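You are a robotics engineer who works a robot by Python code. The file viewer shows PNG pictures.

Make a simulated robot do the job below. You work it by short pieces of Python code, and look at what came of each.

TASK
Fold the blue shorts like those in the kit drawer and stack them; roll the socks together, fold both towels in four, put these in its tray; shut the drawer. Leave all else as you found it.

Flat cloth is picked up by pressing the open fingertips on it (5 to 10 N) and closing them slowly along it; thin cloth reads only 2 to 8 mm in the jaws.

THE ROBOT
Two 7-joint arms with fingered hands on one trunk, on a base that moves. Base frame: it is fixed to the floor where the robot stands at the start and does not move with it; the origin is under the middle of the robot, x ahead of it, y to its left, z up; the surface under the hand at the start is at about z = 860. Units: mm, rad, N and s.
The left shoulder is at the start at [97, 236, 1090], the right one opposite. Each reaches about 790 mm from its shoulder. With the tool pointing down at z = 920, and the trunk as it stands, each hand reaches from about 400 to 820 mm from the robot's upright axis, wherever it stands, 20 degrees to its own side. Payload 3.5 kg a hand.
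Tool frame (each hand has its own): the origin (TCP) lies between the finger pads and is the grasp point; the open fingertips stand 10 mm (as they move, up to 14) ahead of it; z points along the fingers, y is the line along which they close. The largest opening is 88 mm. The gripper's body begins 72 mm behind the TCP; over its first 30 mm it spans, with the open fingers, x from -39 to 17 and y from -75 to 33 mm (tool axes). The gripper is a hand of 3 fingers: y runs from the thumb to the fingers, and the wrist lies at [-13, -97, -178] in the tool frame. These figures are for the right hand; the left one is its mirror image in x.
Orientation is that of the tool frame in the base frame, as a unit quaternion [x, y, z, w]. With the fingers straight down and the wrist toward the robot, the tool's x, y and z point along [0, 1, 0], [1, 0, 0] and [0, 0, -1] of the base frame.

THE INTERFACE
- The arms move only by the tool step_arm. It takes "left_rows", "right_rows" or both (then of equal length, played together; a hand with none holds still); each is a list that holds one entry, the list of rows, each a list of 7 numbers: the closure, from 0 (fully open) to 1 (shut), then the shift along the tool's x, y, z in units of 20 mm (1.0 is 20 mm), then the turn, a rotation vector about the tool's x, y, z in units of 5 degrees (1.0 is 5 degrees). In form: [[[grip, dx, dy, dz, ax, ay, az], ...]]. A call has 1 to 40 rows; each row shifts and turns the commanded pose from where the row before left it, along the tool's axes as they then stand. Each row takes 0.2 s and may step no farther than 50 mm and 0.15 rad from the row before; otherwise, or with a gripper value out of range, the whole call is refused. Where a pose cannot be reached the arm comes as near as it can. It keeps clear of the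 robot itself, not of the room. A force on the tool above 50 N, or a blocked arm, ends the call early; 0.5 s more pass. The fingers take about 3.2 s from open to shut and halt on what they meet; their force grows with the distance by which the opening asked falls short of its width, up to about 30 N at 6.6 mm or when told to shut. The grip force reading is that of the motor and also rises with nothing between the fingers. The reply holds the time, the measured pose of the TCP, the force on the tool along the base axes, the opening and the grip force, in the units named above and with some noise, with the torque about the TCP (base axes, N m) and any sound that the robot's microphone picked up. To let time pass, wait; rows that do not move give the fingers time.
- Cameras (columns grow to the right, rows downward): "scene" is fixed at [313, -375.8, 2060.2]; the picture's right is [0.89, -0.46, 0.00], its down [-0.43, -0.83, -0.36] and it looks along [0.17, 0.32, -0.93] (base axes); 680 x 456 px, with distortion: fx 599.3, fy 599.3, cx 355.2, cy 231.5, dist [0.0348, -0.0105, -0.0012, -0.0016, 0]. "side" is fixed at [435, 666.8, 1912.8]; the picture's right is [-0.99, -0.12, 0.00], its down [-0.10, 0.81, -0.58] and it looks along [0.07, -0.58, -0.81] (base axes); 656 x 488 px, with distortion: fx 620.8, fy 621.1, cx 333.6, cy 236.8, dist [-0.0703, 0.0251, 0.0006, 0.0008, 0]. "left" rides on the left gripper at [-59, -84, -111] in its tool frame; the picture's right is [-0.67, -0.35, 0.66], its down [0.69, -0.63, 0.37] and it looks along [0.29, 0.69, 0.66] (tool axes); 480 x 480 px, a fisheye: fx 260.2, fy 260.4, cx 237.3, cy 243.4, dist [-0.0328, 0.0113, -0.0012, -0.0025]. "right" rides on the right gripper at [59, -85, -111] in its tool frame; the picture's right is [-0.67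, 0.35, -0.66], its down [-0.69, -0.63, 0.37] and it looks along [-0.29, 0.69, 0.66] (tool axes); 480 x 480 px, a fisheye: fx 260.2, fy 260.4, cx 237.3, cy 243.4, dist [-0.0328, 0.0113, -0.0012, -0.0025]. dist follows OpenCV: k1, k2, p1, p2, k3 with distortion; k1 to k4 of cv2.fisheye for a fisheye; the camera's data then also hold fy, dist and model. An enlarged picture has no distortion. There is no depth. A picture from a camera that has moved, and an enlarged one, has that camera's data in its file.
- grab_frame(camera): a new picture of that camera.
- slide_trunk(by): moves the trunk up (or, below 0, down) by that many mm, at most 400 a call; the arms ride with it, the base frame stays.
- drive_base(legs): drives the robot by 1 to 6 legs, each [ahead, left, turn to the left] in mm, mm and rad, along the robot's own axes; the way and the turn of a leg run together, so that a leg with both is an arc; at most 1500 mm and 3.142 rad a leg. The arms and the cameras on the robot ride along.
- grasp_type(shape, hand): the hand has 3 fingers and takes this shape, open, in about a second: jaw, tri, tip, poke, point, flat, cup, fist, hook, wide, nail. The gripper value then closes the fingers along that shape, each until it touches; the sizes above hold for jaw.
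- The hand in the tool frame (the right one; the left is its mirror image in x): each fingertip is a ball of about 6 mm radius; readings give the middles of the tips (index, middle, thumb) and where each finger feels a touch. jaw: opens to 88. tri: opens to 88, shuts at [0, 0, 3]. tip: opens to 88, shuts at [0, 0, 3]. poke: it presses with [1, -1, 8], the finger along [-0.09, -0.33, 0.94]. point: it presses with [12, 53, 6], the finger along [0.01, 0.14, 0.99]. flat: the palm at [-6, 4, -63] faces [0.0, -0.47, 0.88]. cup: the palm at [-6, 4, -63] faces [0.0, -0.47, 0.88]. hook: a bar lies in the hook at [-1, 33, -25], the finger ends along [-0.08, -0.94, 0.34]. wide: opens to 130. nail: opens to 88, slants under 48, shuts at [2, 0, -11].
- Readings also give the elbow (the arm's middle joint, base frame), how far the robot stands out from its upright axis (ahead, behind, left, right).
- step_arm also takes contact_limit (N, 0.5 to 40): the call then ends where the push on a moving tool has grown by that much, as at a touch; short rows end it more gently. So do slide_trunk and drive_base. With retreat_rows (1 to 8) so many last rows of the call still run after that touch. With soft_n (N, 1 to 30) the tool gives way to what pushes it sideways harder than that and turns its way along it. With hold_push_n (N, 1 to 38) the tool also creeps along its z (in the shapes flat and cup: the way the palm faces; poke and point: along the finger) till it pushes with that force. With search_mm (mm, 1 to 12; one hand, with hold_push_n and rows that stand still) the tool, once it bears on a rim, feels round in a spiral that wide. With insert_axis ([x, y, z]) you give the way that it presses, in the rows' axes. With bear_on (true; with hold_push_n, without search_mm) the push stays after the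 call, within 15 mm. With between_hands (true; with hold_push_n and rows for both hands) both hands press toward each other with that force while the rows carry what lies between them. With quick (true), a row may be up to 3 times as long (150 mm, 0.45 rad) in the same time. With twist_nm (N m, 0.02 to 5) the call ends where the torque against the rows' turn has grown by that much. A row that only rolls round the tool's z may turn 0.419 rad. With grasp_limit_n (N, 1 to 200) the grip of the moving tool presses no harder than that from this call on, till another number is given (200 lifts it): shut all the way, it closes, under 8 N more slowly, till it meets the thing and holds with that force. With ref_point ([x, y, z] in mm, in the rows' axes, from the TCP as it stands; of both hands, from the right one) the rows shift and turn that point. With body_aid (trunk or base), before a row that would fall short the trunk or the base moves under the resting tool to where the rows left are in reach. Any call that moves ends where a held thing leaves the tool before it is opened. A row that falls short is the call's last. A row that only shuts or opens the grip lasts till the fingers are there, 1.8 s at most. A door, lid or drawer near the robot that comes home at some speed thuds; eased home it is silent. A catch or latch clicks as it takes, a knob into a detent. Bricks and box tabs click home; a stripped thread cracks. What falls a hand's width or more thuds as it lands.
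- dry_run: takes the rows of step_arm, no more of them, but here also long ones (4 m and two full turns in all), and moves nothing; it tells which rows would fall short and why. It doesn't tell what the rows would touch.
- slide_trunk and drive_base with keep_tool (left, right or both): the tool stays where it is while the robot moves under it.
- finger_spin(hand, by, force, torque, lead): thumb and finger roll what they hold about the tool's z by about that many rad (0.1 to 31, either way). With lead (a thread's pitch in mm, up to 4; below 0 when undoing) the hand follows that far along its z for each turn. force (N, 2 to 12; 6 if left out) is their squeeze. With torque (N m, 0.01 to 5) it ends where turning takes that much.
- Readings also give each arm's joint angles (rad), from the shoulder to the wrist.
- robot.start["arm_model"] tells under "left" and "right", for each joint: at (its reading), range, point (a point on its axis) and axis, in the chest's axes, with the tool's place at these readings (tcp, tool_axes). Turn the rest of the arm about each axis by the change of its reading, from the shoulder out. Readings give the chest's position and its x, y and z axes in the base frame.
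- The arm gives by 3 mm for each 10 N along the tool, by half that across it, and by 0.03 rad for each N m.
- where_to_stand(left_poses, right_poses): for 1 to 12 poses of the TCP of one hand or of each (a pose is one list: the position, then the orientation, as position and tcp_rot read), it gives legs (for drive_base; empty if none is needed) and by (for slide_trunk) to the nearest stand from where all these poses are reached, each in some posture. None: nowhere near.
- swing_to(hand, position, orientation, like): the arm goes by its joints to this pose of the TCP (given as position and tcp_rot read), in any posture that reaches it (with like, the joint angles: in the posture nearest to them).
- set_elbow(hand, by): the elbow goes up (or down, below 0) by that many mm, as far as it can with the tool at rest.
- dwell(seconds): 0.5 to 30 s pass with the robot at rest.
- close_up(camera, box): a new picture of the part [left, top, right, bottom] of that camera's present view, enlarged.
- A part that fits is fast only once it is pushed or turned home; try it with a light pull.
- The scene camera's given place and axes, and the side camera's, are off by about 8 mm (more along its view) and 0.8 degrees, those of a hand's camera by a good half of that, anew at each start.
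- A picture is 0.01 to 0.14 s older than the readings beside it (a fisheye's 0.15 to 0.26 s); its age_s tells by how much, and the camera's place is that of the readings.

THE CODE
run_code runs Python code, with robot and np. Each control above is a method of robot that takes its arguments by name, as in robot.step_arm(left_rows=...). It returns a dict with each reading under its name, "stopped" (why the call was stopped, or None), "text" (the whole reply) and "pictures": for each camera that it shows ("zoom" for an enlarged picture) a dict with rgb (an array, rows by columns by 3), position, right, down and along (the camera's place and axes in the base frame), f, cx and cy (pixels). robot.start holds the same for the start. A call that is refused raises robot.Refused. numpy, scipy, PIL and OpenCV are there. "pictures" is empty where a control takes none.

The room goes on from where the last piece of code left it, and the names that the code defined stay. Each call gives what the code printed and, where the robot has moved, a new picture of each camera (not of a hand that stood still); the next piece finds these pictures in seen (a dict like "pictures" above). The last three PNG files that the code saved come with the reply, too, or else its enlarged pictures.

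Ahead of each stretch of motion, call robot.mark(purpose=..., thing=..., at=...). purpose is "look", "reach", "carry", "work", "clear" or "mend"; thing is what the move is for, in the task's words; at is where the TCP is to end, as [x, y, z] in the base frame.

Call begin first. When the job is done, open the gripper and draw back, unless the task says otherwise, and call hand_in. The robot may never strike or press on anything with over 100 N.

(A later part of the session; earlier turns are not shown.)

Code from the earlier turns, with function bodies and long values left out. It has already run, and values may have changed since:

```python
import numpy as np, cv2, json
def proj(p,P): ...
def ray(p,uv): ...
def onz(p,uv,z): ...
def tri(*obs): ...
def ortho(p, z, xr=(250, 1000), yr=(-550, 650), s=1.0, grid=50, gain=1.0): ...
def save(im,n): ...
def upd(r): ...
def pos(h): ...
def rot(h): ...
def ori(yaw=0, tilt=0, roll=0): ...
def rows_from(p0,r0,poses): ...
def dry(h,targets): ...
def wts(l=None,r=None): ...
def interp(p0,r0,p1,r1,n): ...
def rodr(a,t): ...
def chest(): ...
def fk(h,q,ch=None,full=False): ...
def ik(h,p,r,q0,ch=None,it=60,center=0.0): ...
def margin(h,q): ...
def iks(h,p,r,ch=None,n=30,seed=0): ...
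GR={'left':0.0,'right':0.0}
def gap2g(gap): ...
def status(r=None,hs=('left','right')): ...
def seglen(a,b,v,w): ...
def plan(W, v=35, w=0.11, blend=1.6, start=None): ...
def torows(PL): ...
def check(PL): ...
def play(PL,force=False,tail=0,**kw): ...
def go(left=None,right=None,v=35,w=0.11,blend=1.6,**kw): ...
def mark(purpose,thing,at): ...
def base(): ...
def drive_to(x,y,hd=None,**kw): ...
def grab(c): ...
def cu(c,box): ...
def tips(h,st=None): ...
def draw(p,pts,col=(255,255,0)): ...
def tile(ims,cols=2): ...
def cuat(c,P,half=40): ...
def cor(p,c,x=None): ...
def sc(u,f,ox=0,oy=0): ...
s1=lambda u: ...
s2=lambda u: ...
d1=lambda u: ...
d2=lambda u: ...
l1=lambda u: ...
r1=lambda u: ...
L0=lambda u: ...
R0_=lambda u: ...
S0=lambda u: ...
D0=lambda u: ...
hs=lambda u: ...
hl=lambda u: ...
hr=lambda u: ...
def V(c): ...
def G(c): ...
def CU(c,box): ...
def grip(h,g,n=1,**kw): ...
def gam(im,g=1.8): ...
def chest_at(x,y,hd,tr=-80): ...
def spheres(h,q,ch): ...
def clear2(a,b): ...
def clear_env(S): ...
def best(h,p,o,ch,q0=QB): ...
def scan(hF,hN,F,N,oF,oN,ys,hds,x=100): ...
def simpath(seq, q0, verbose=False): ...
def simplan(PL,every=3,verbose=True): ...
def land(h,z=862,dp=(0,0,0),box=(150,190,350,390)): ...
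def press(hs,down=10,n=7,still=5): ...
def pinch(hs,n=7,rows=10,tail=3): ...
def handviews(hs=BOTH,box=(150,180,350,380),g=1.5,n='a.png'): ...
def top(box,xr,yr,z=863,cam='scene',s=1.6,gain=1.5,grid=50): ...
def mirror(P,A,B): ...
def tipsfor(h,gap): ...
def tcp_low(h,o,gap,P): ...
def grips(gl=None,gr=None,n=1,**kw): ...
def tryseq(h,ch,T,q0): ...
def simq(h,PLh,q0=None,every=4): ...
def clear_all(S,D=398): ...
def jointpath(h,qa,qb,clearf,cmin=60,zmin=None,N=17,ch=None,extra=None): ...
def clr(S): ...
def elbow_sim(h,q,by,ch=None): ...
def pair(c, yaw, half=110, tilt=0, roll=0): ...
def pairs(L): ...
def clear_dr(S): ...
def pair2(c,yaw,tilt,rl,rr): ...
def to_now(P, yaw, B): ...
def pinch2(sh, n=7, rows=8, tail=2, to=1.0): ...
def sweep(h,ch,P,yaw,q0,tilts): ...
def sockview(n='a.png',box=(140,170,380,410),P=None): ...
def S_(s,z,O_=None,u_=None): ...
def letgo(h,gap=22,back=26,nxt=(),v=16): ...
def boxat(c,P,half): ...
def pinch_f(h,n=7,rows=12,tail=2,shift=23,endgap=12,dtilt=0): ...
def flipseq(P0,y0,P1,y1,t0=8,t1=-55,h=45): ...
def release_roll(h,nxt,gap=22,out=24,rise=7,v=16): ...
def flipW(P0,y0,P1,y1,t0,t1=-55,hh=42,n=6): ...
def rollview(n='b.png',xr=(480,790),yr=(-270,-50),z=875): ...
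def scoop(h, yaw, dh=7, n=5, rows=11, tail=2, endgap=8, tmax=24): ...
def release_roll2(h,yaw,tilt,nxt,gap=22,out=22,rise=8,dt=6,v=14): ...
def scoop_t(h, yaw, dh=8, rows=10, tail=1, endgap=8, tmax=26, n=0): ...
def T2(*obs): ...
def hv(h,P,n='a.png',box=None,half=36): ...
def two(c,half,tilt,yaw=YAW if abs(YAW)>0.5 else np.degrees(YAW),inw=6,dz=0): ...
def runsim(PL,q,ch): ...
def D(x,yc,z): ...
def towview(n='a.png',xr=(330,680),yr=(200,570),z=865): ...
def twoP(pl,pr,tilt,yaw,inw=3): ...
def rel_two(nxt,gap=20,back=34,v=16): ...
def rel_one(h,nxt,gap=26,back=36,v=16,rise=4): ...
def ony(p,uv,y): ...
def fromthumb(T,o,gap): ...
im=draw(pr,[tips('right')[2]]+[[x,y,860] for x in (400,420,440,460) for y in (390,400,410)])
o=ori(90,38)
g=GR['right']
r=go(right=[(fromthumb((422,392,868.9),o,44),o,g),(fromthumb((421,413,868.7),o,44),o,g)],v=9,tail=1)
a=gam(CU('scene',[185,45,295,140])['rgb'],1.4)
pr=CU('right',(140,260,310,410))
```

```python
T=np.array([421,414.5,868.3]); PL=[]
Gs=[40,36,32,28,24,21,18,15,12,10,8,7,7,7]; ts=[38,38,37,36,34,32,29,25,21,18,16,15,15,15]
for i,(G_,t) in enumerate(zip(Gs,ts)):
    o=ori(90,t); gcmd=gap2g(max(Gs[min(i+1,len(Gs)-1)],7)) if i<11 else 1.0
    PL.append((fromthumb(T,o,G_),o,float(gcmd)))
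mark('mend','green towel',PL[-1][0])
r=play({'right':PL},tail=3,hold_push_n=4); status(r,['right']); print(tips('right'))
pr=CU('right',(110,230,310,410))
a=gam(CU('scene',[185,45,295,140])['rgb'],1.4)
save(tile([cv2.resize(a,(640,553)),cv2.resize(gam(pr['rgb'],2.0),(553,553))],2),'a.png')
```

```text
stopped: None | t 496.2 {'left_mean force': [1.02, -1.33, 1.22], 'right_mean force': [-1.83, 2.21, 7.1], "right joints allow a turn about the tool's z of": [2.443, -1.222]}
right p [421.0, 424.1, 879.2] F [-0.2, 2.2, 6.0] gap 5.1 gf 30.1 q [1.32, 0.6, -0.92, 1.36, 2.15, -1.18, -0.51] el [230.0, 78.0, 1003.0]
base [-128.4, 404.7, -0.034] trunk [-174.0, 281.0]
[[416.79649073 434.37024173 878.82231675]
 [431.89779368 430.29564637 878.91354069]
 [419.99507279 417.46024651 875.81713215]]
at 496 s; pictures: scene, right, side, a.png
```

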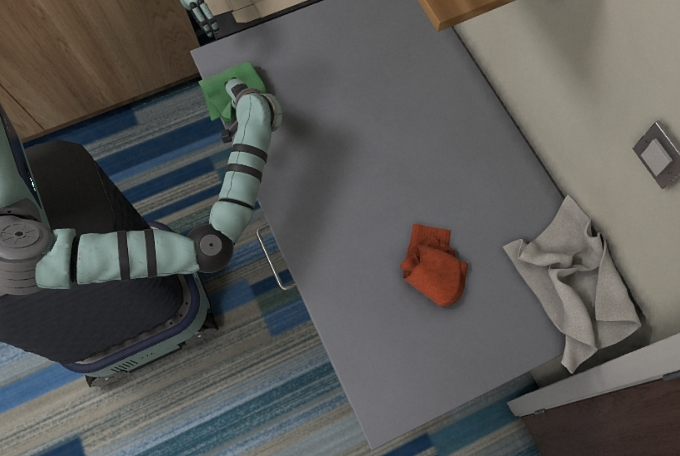

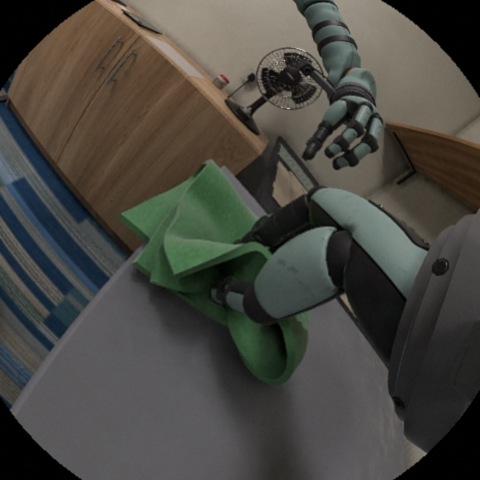

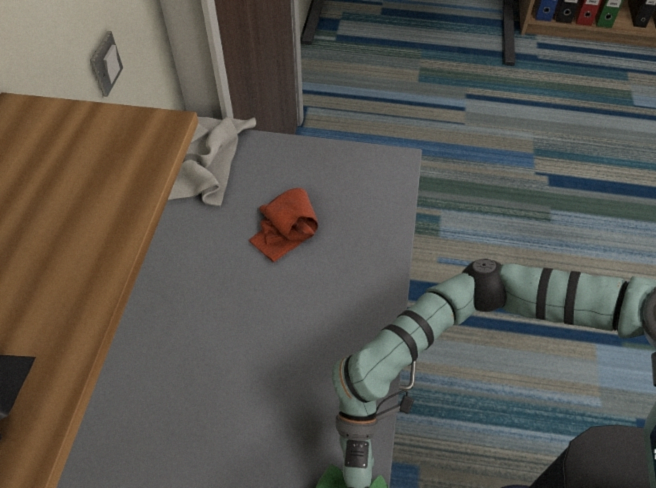

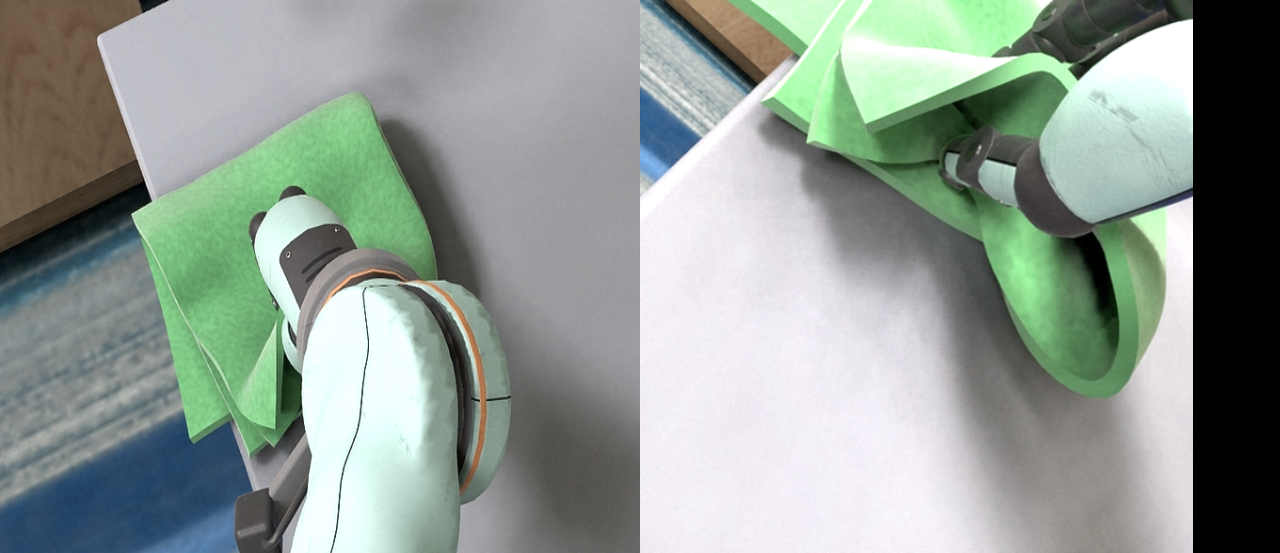

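```python
p=pos('right'); tgt=p+[0,0,28]
mark('mend','green towel',tgt)
r=go(right=[(tgt,ori(90,28),1.0)],v=12,tail=1); status(r,['right']); print(tips('right'))
pr=CU('right',(90,210,320,420))
a=gam(CU('scene',[185,45,295,140])['rgb'],1.4)
save(tile([cv2.resize(a,(740,640)),cv2.resize(gam(pr['rgb'],1.8),(640,640))],2),'a.png')
```

```text
stopped: None | t 497.3 {"right joints allow a turn about the tool's z of": [0.524, -3.665]}
right p [421.2, 423.8, 904.7] F [-1.7, 0.6, -2.0] gap 4.8 gf 29.7 q [1.22, 0.6, -0.78, 1.39, 2.25, -1.13, -0.65] el [217.0, 66.0, 980.0]
base [-128.4, 404.7, -0.034] trunk [-174.0, 280.0]
[[415.80316703 434.65375263 905.72481596]
 [432.7025199  431.29973506 905.25318174]
 [419.90436304 418.53840414 901.16348563]]
at 497 s; pictures: scene, right, side, a.png
```

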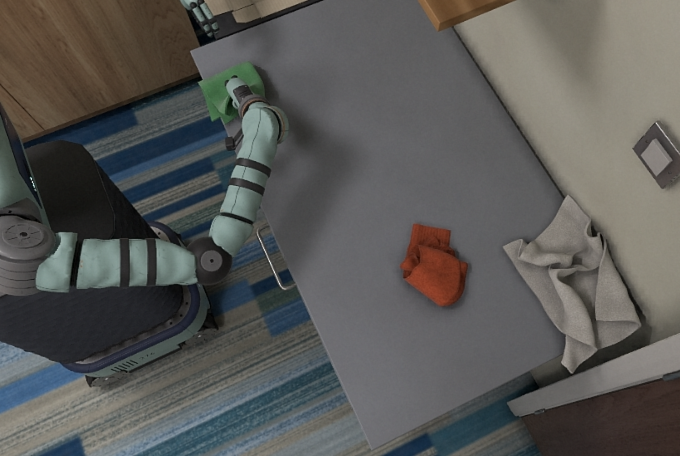

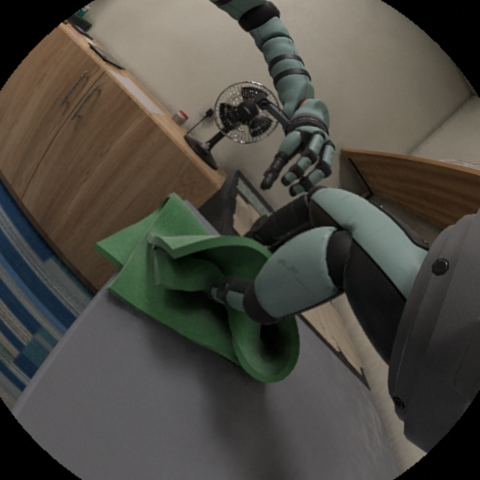

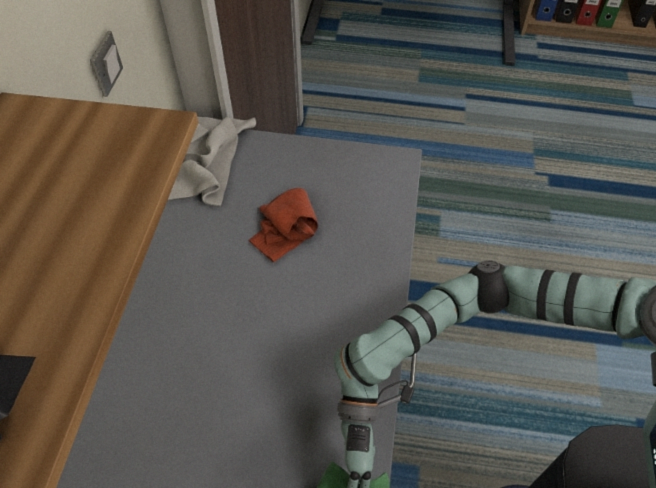

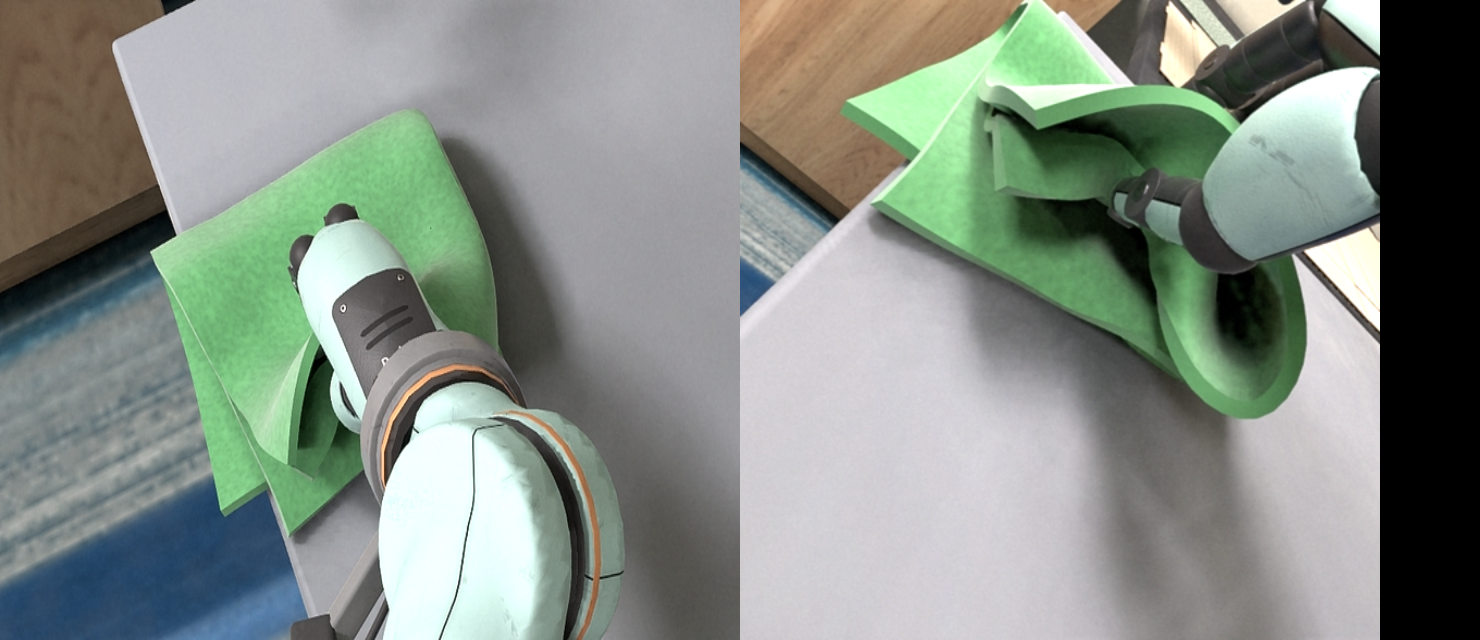

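```python
pr=CU('right',(80,180,320,400)); ps=CU('scene',[190,55,280,135]); pl=CU('left',(220,170,420,370))
save(cv2.resize(gam(pr['rgb'],1.7),None,fx=2,fy=2),'a.png'); save(cv2.resize(gam(ps['rgb'],1.4),None,fx=2,fy=2),'b.png'); save(cv2.resize(gam(pl['rgb'],1.4),None,fx=2,fy=2),'c.png')
```

```text
at 498 s; pictures: a.png, b.png, c.png
```

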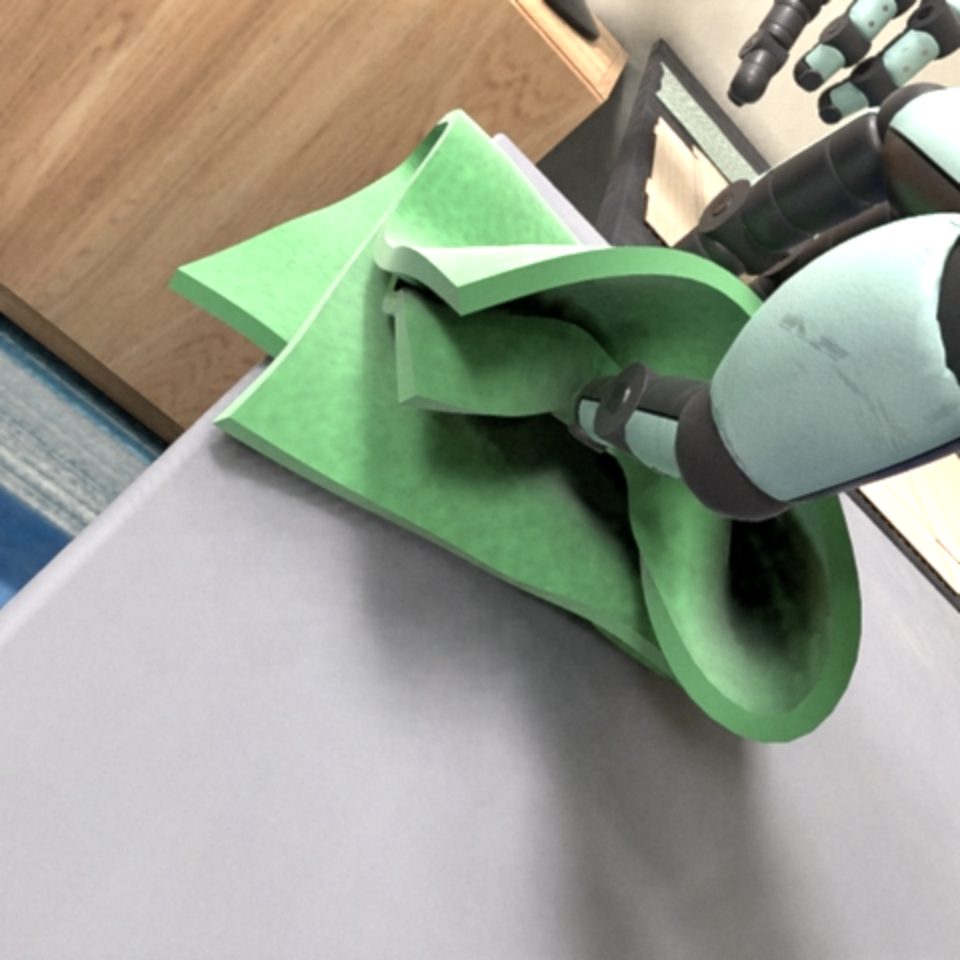

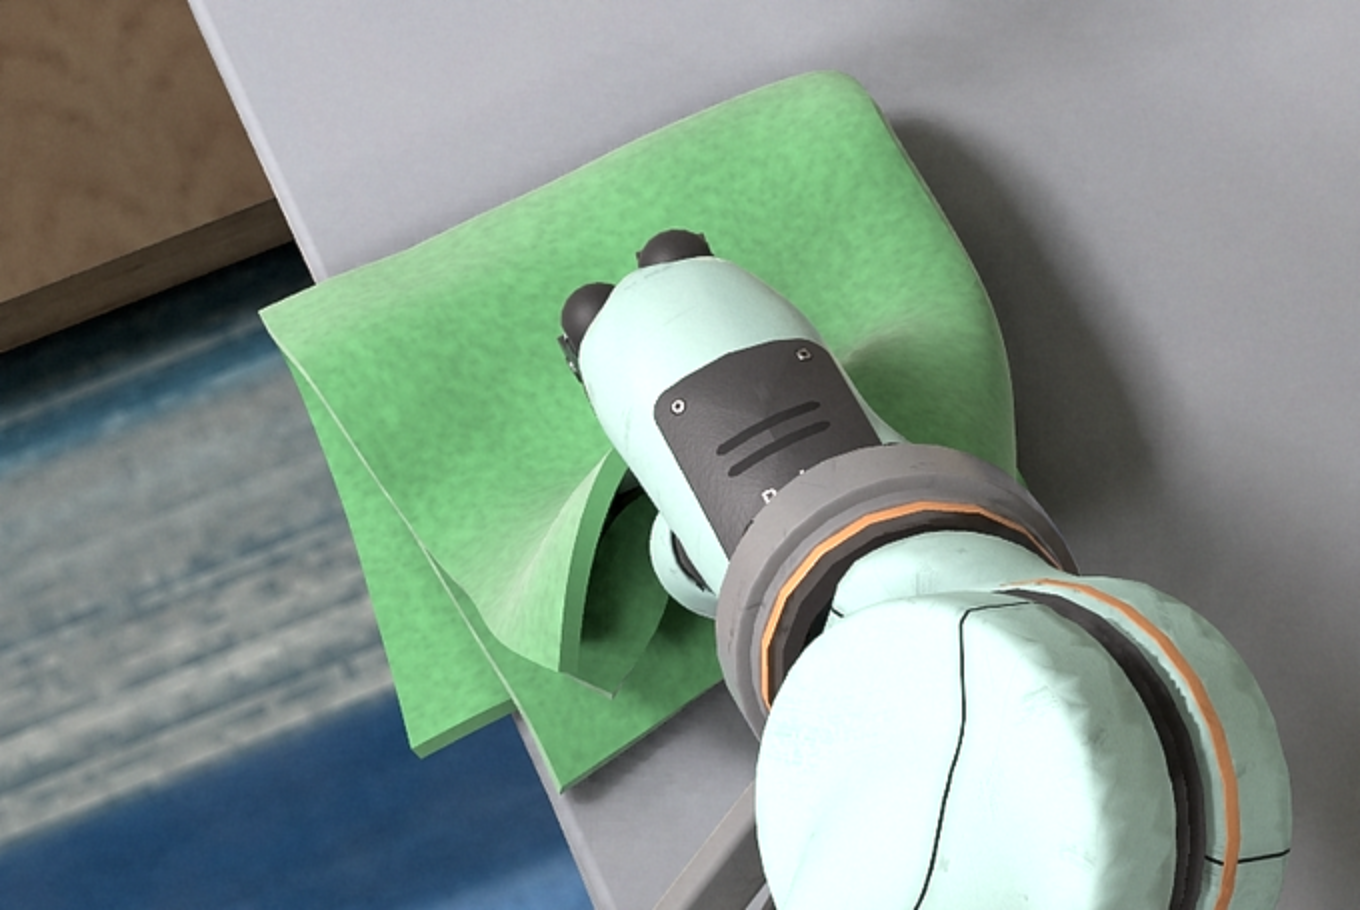

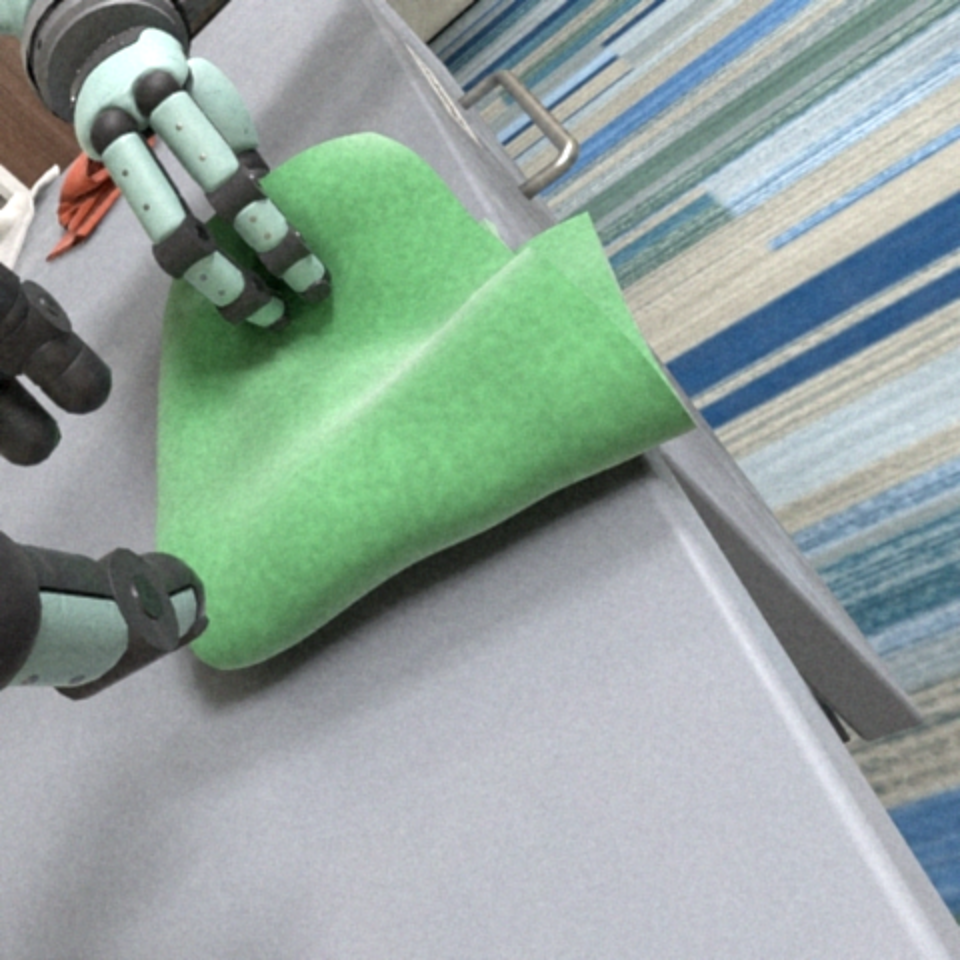

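```python
for n,a,b in [('2nd',(405,403),(612,697)),('3rd',(214,423),(562,793)),('bot',(170,286),(421,757)),('top',(462,314),(578,678)),('spine near',(458,112),(261,313))]:
    print(n,T2((pr,a,2),(ps,b,2)))
for u in [(300,470),(450,548),(590,620),(670,675)]: print('lower edge',onz(pr,np.array(u)/2,863).round(),onz(pr,np.array(u)/2,868).round())
for z in (875,885,895): print('bulb end',onz(pr,np.array((780,742))/2,z).round(),onz(pr,np.array((860,600))/2,z+15).round())
print('far spine',onz(ps,np.array((835,72))/2,875).round(), 'far side',onz(ps,np.array((1015,440))/2,885).round())
```

```text
2nd (array([387.9, 391.2, 894.6]), [0.1, 0.1])
3rd (array([371.9, 391.4, 870.8]), [0.0, 0.0])
bot (array([351.2, 418.1, 862.2]), [0.7, 0.7])
top (array([382.4, 384.9, 914.7]), [0.1, 0.1])
spine near (array([362.2, 508.4, 891.5]), [1.2, 1.2])
lower edge [388. 403. 863.] [387. 397. 868.]
lower edge [420. 410. 863.] [417. 404. 868.]
lower edge [457. 419. 863.] [453. 413. 868.]
lower edge [483. 422. 863.] [477. 415. 868.]
bulb end [506. 412. 875.] [536. 464. 890.]
bulb end [490. 399. 885.] [513. 441. 900.]
bulb end [474. 386. 895.] [490. 418. 910.]
far spine [489. 520. 875.] far side [484. 414. 885.]
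at 498 s; pictures: none, as the robot has not moved
```

```python
tgt=np.array([410,445,888.])
mark('mend','green towel',tgt)
r=go(right=[((414,450,938),ori(90,25),1.0),((411,456,912),ori(92,32),1.0),(tgt,ori(93,36),1.0)],v=13,tail=1); status(r,['right'])
pr=CU('right',(80,180,320,400)); ps=CU('scene',[190,45,290,135])
save(tile([cv2.resize(gam(ps['rgb'],1.4),(860,640)),cv2.resize(gam(pr['rgb'],1.7),(640,640))],2),'a.png')
```

```text
stopped: None | t 499.6 {"right joints allow a turn about the tool's z of": [0.524, -3.491]}
right p [409.9, 445.1, 888.4] F [-1.7, 1.8, 1.4] gap 4.8 gf 29.9 q [1.11, 0.5, -0.7, 1.33, 2.33, -1.16, -0.82] el [204.0, 86.0, 944.0]
base [-128.4, 404.7, -0.034] trunk [-174.0, 280.0]
at 500 s; pictures: scene, right, side, a.png
```

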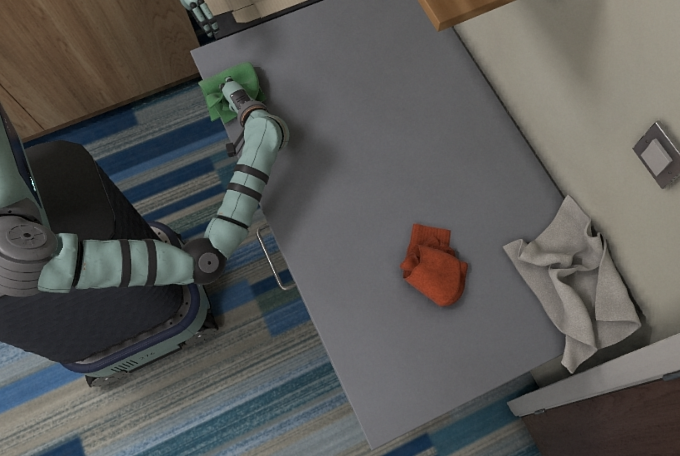

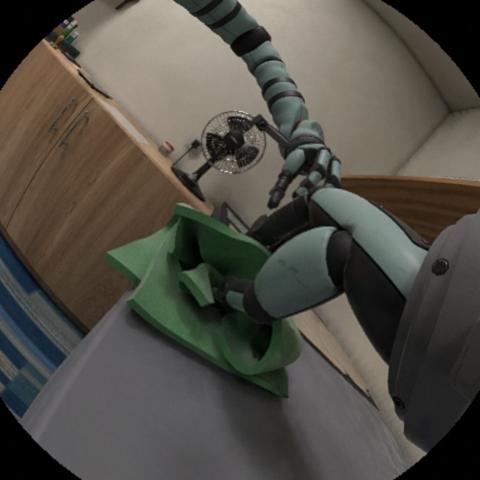

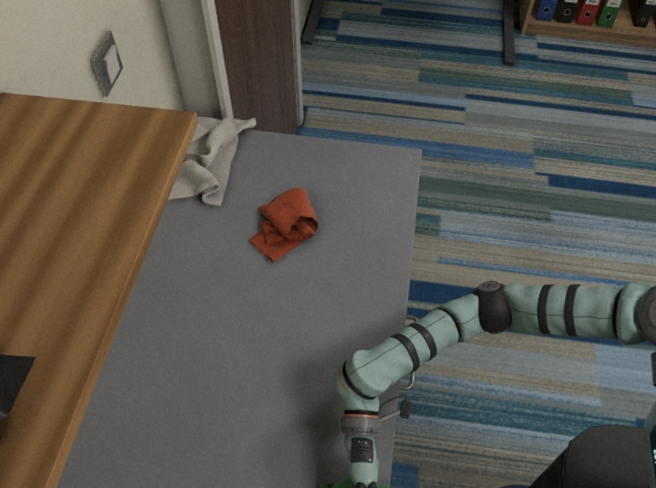

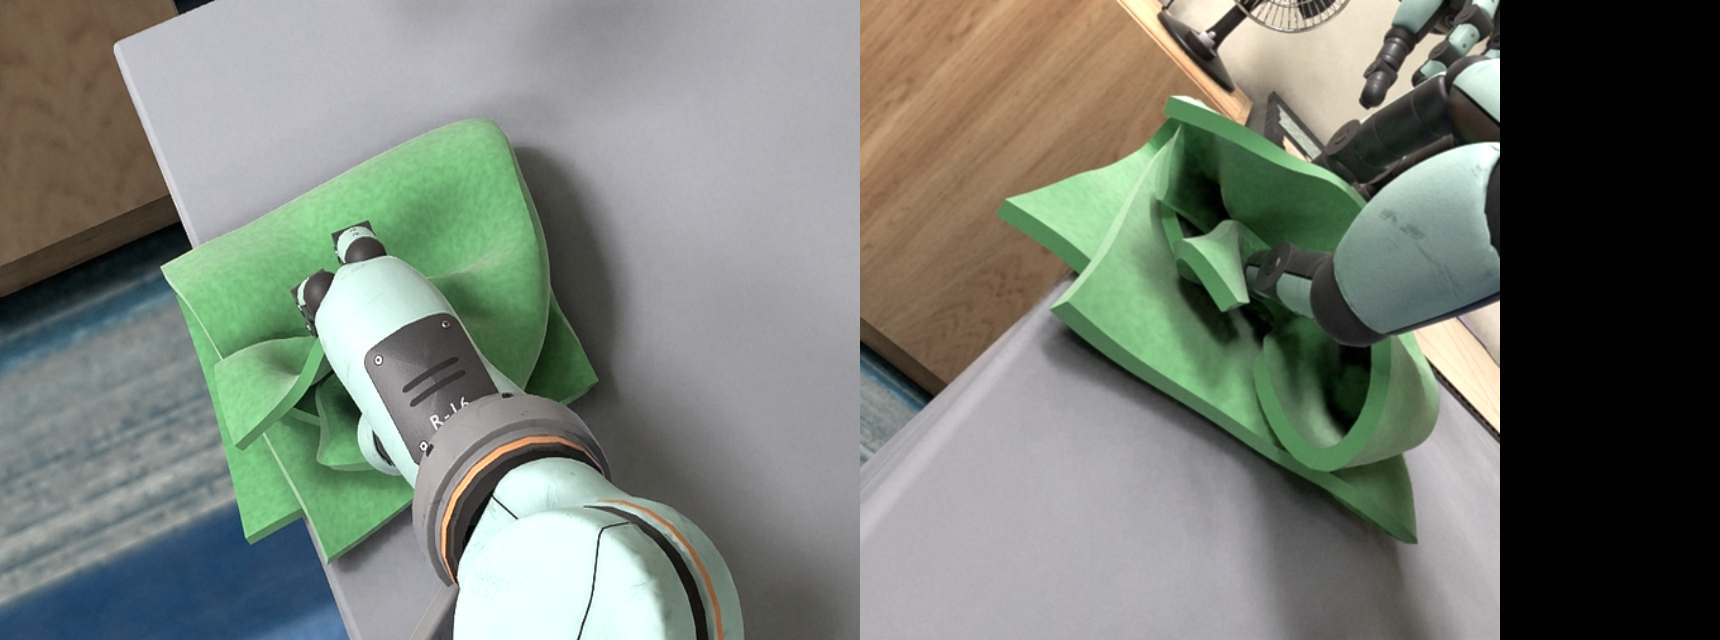

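```python
pl=CU('left',(220,170,420,370))
save(cv2.resize(gam(pr['rgb'],1.7),None,fx=2,fy=2),'a.png'); save(cv2.resize(gam(ps['rgb'],1.4),None,fx=2,fy=2),'b.png'); save(cv2.resize(gam(pl['rgb'],1.4),None,fx=2,fy=2),'c.png')
```

```text
at 500 s; pictures: a.png, b.png, c.png
```

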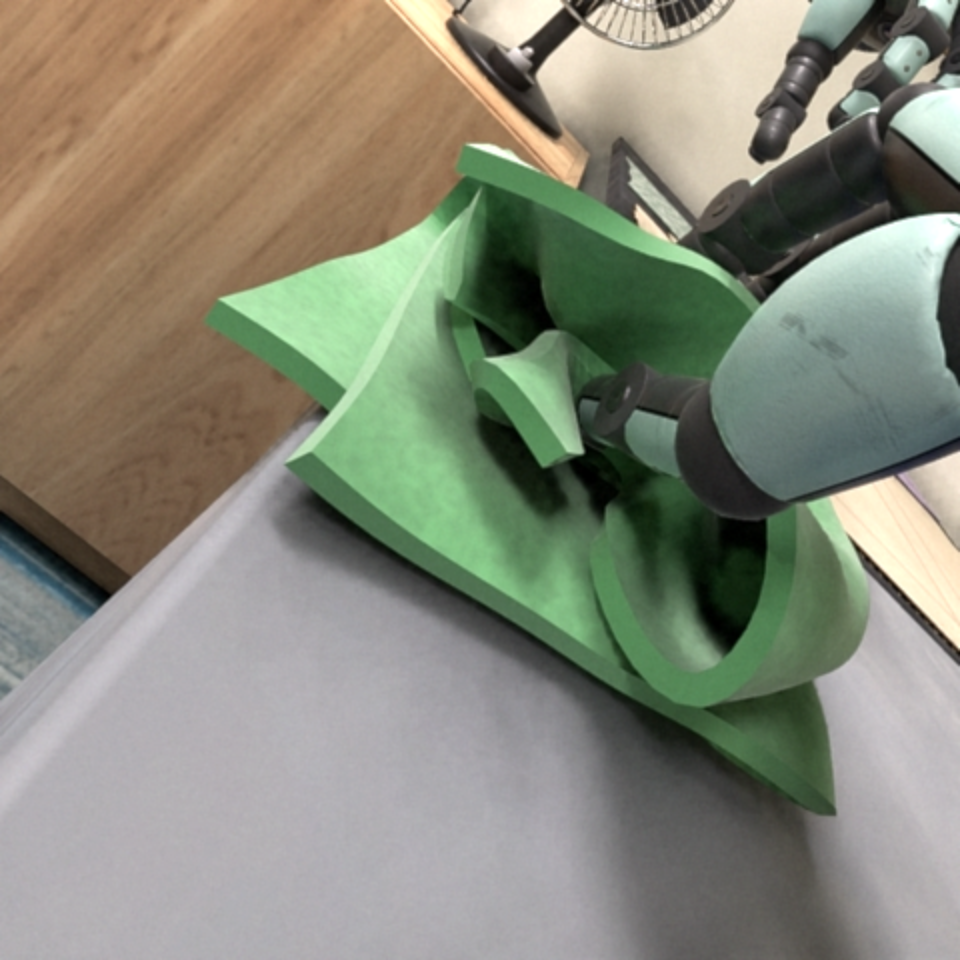

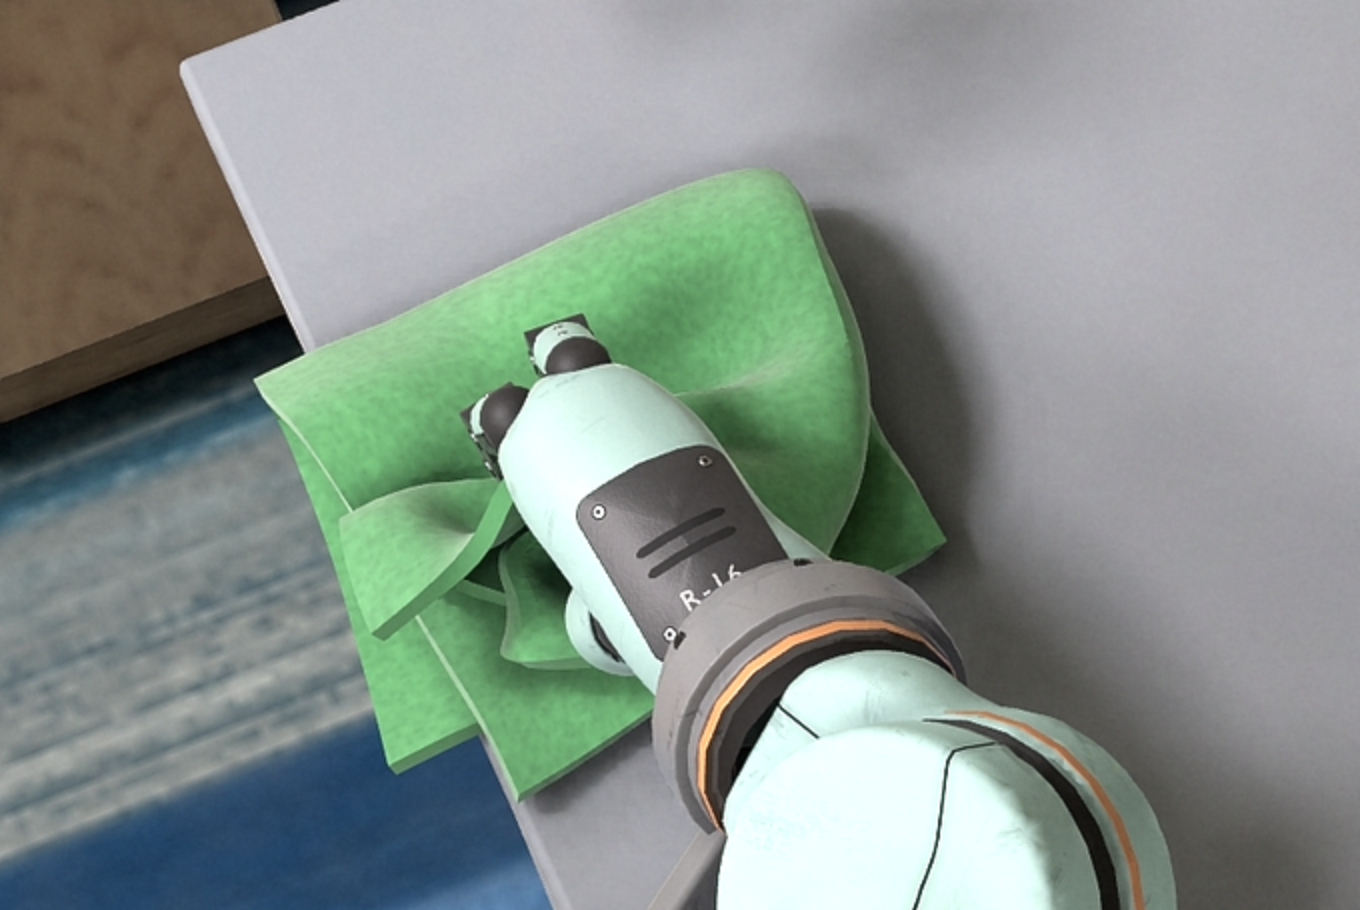

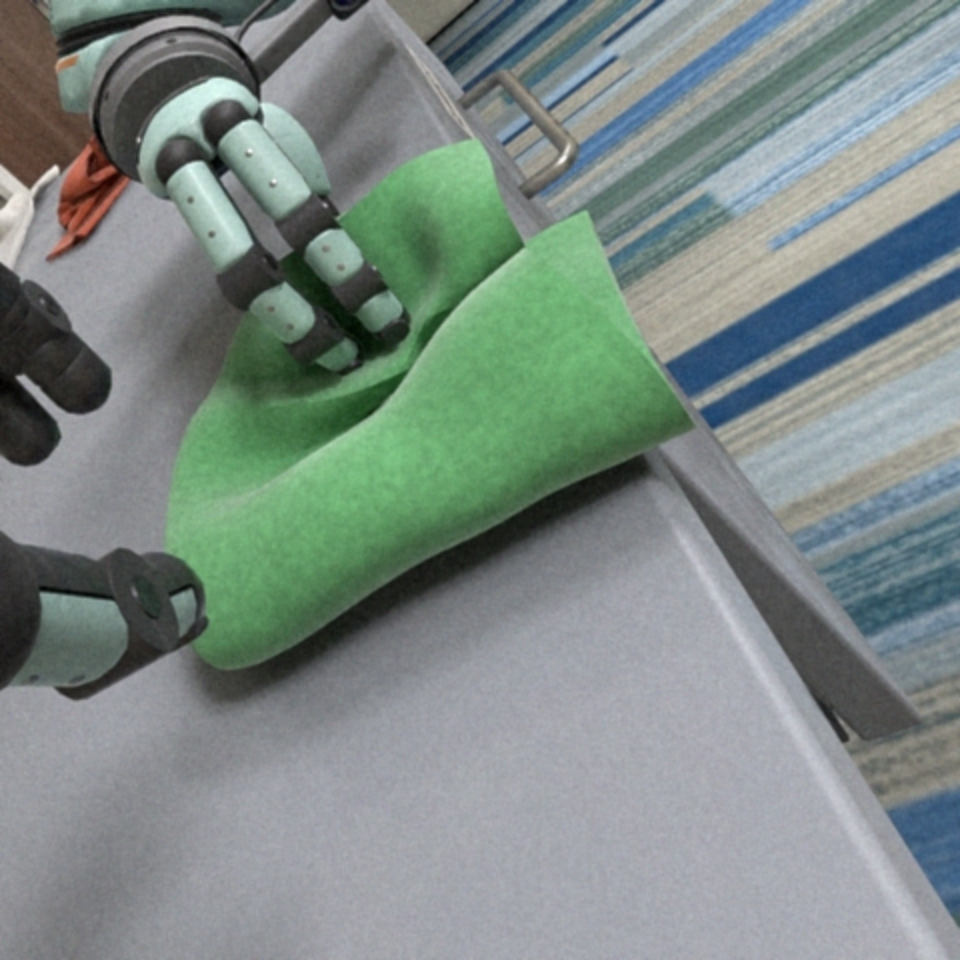

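```python
for n,a,b in [('2nd',(545,467),(590,668)),('3rd',(286,464),(520,801)),('bot',(205,322),(396,774)),('top',(457,172),(383,640)),('far tip',(835,814),(946,545))]:
    print(n,T2((pr,a,2),(ps,b,2)))
print('spine near',T2((pl,(695,427),2),(ps,(255,380),2)))
print('spine far',T2((pl,(215,665),2),(ps,(775,172),2)))
```

```text
2nd (array([398.5, 409.5, 882.2]), [0.2, 0.2])
3rd (array([371.6, 396.4, 865.5]), [0.1, 0.1])
bot (array([350.4, 421. , 857.9]), [0.3, 0.3])
top (array([359.7, 425.7, 900. ]), [0.2, 0.2])
far tip (array([483.4, 410.3, 870.1]), [0.8, 0.8])
spine near (array([363.4, 524.7, 869.7]), [1.8, 1.8])
spine far (array([489.7, 517. , 874.3]), [0.6, 0.6])
at 500 s; pictures: none, as the robot has not moved
```

```python
tgt=np.array([415,427,889.])
mark('mend','green towel',tgt)
r=go(right=[((414,438,922),ori(92,36),1.0),((416,423,908),ori(91,38),1.0),(tgt,ori(91,39),1.0)],v=13,tail=1); status(r,['right'])
pr=CU('right',(80,180,320,400)); ps=CU('scene',[190,45,290,135])
save(tile([cv2.resize(gam(ps['rgb'],1.4),(860,640)),cv2.resize(gam(pr['rgb'],1.7),(640,640))],2),'a.png')
```

```text
stopped: None | t 501.6 {"right joints allow a turn about the tool's z of": [0.524, -3.491]}
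right p [415.2, 426.6, 888.1] F [-1.4, -1.1, 1.5] gap 4.4 gf 30.4 q [1.07, 0.53, -0.67, 1.36, 2.35, -1.13, -0.86] el [196.0, 71.0, 937.0]
base [-128.4, 404.7, -0.034] trunk [-174.0, 280.0]
at 502 s; pictures: scene, right, side, a.png
```

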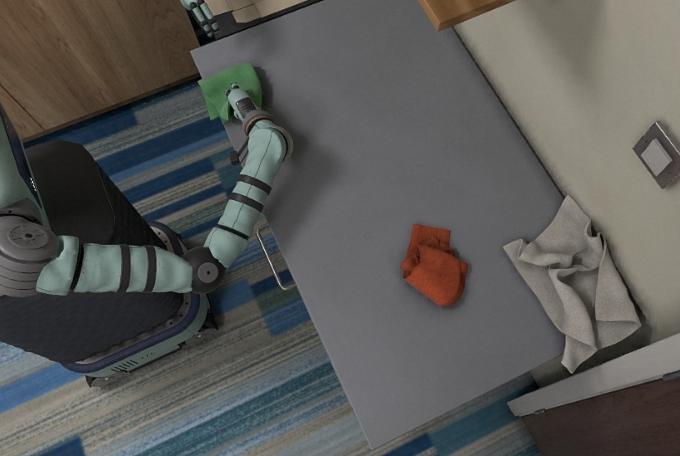

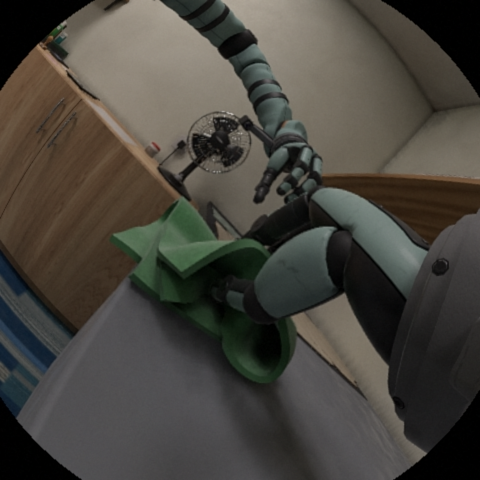

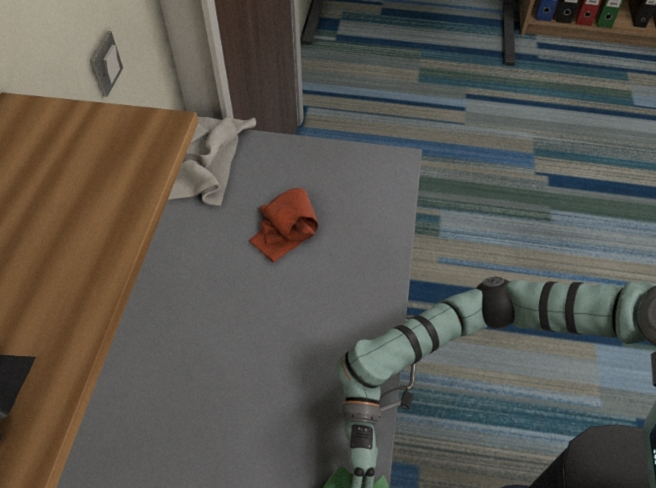

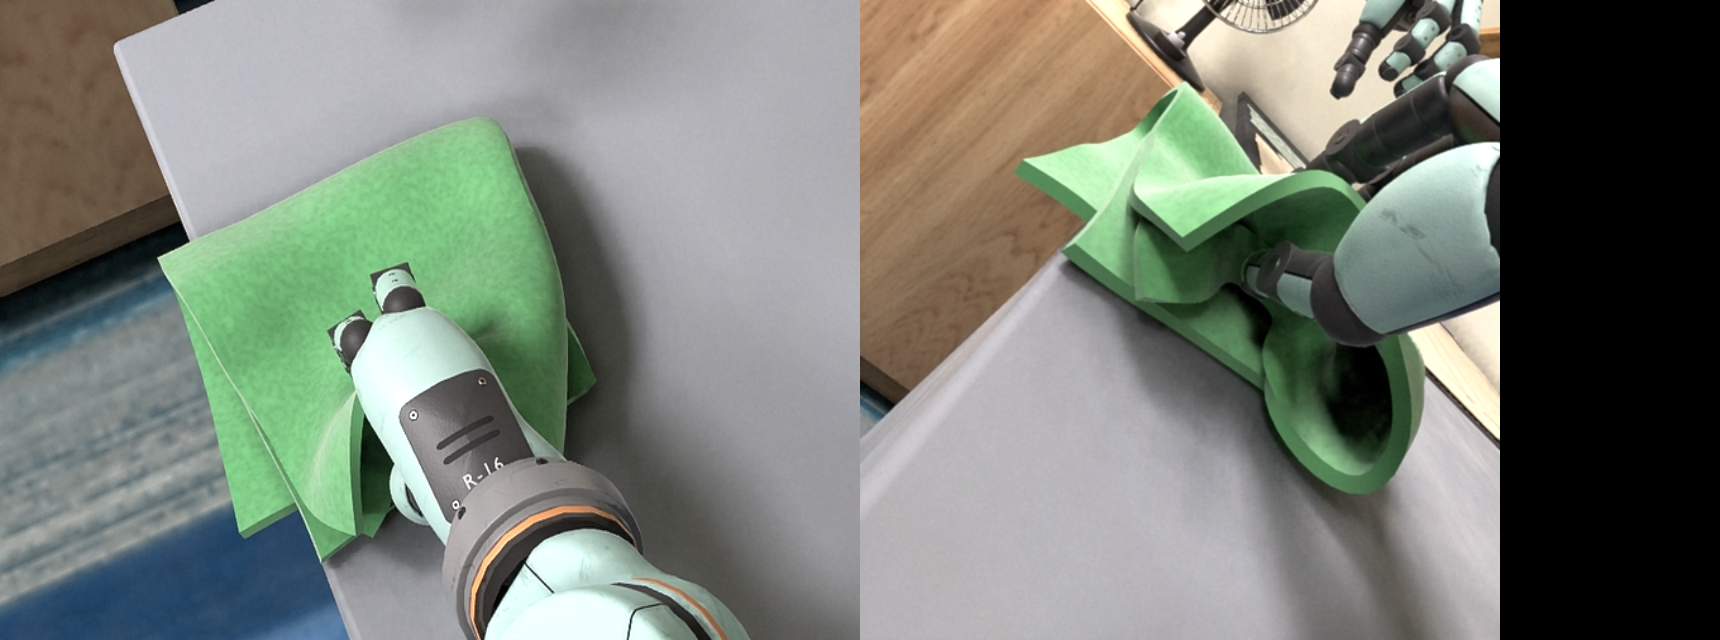

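```python
tgt=np.array([425,335,950.])
mark('clear','green towel',tgt)
g=gap2g(36)
PL=rel_one('right',[(tgt,ori(65,28),g)],gap=36,back=48,v=15,rise=3)
r=play(PL,tail=2); status(r,['right'])
pr=CU('right',(90,130,330,370)); ps=CU('scene',[190,45,290,135])
save(tile([cv2.resize(gam(ps['rgb'],1.4),(860,640)),cv2.resize(gam(pr['rgb'],1.7),(640,640))],2),'a.png')
```

```text
stopped: None | t 505.1 {'left_mean force': [1.96, -1.19, 1.16], 'right_mean force': [-0.1, 1.53, -1.42], "right joints allow a turn about the tool's z of": [0.175, -4.189]}
right p [425.4, 334.8, 950.0] F [-0.1, 1.5, -1.6] gap 37.1 gf 0.2 q [1.14, 0.99, -0.78, 1.81, 1.85, -0.75, -0.15] el [169.0, -34.0, 1018.0]
base [-128.4, 404.7, -0.034] trunk [-174.0, 280.0]
at 505 s; pictures: scene, right, side, a.png
```

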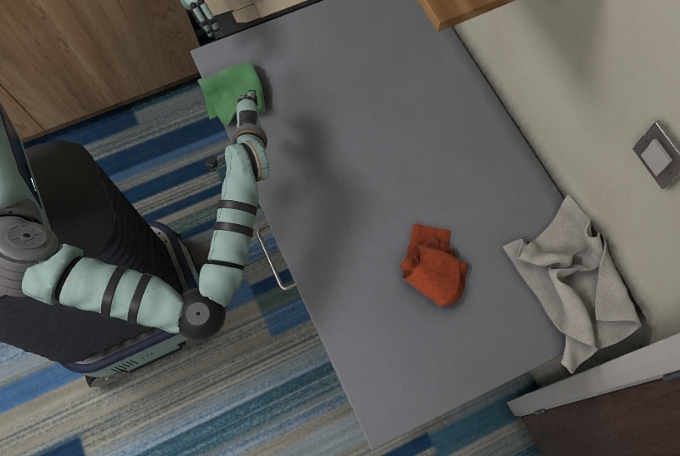

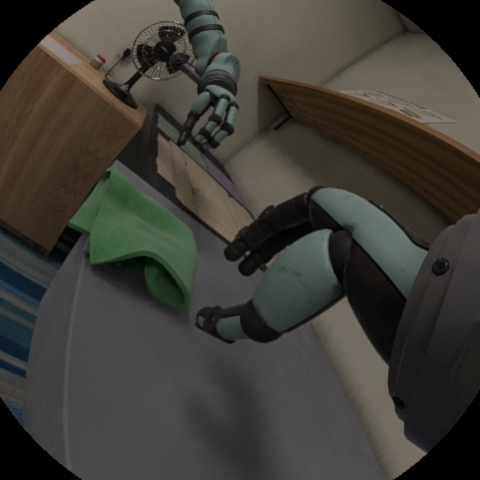

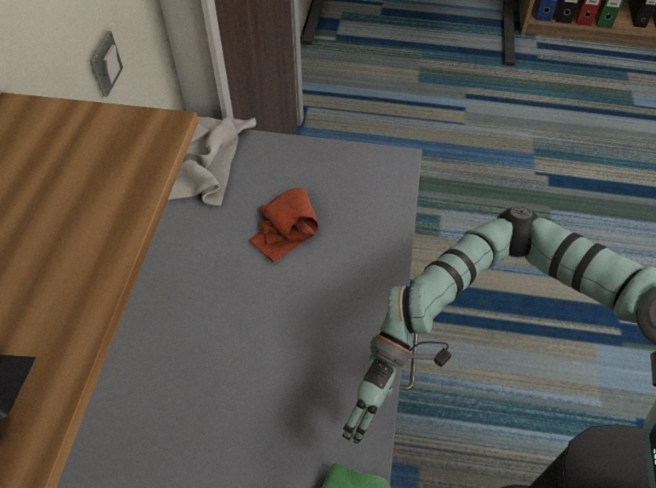

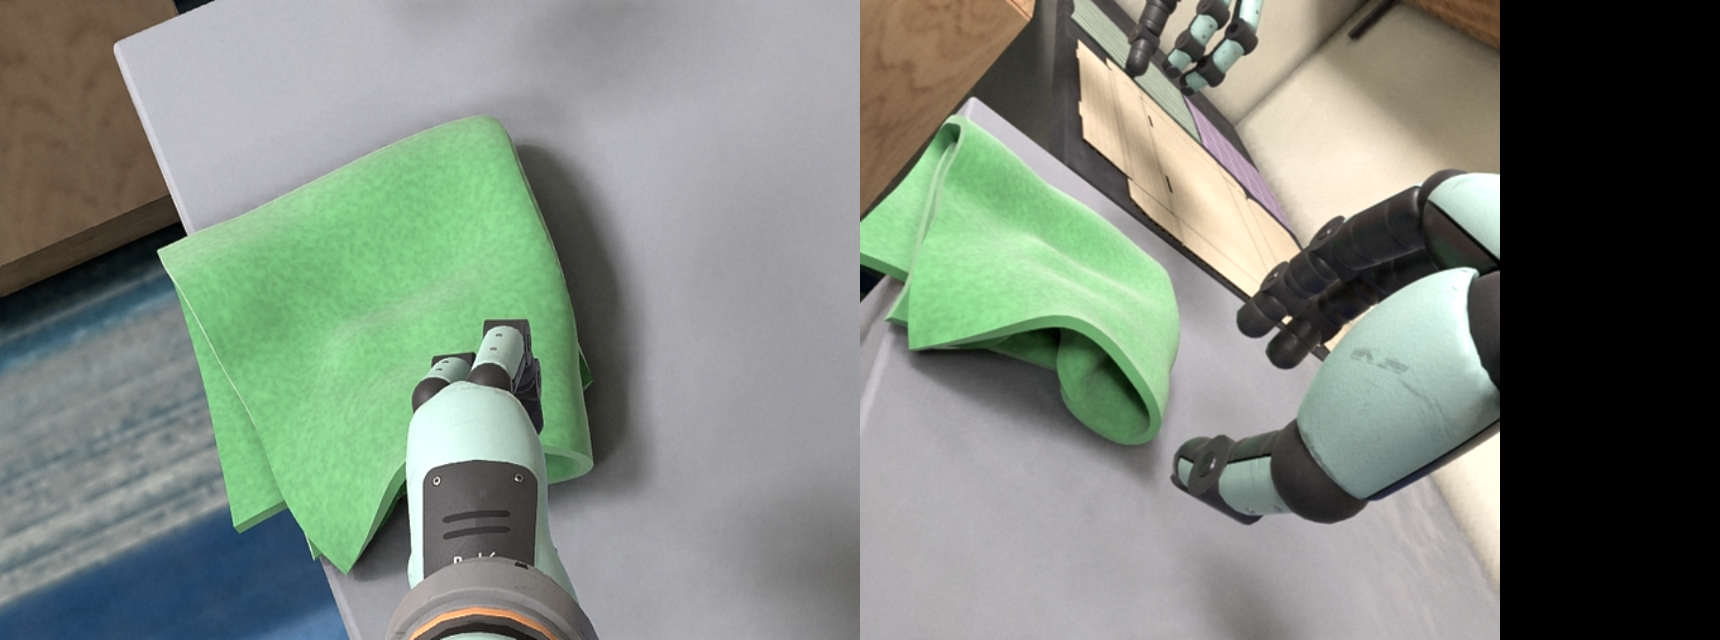

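```python
pr=CU('right',(55,165,215,325)); ps=CU('scene',[190,55,280,135])
save(cv2.resize(gam(pr['rgb'],1.8),None,fx=2,fy=2),'a.png'); save(cv2.resize(gam(ps['rgb'],1.4),None,fx=2,fy=2),'b.png')
```

```text
at 505 s; pictures: a.png, b.png
```

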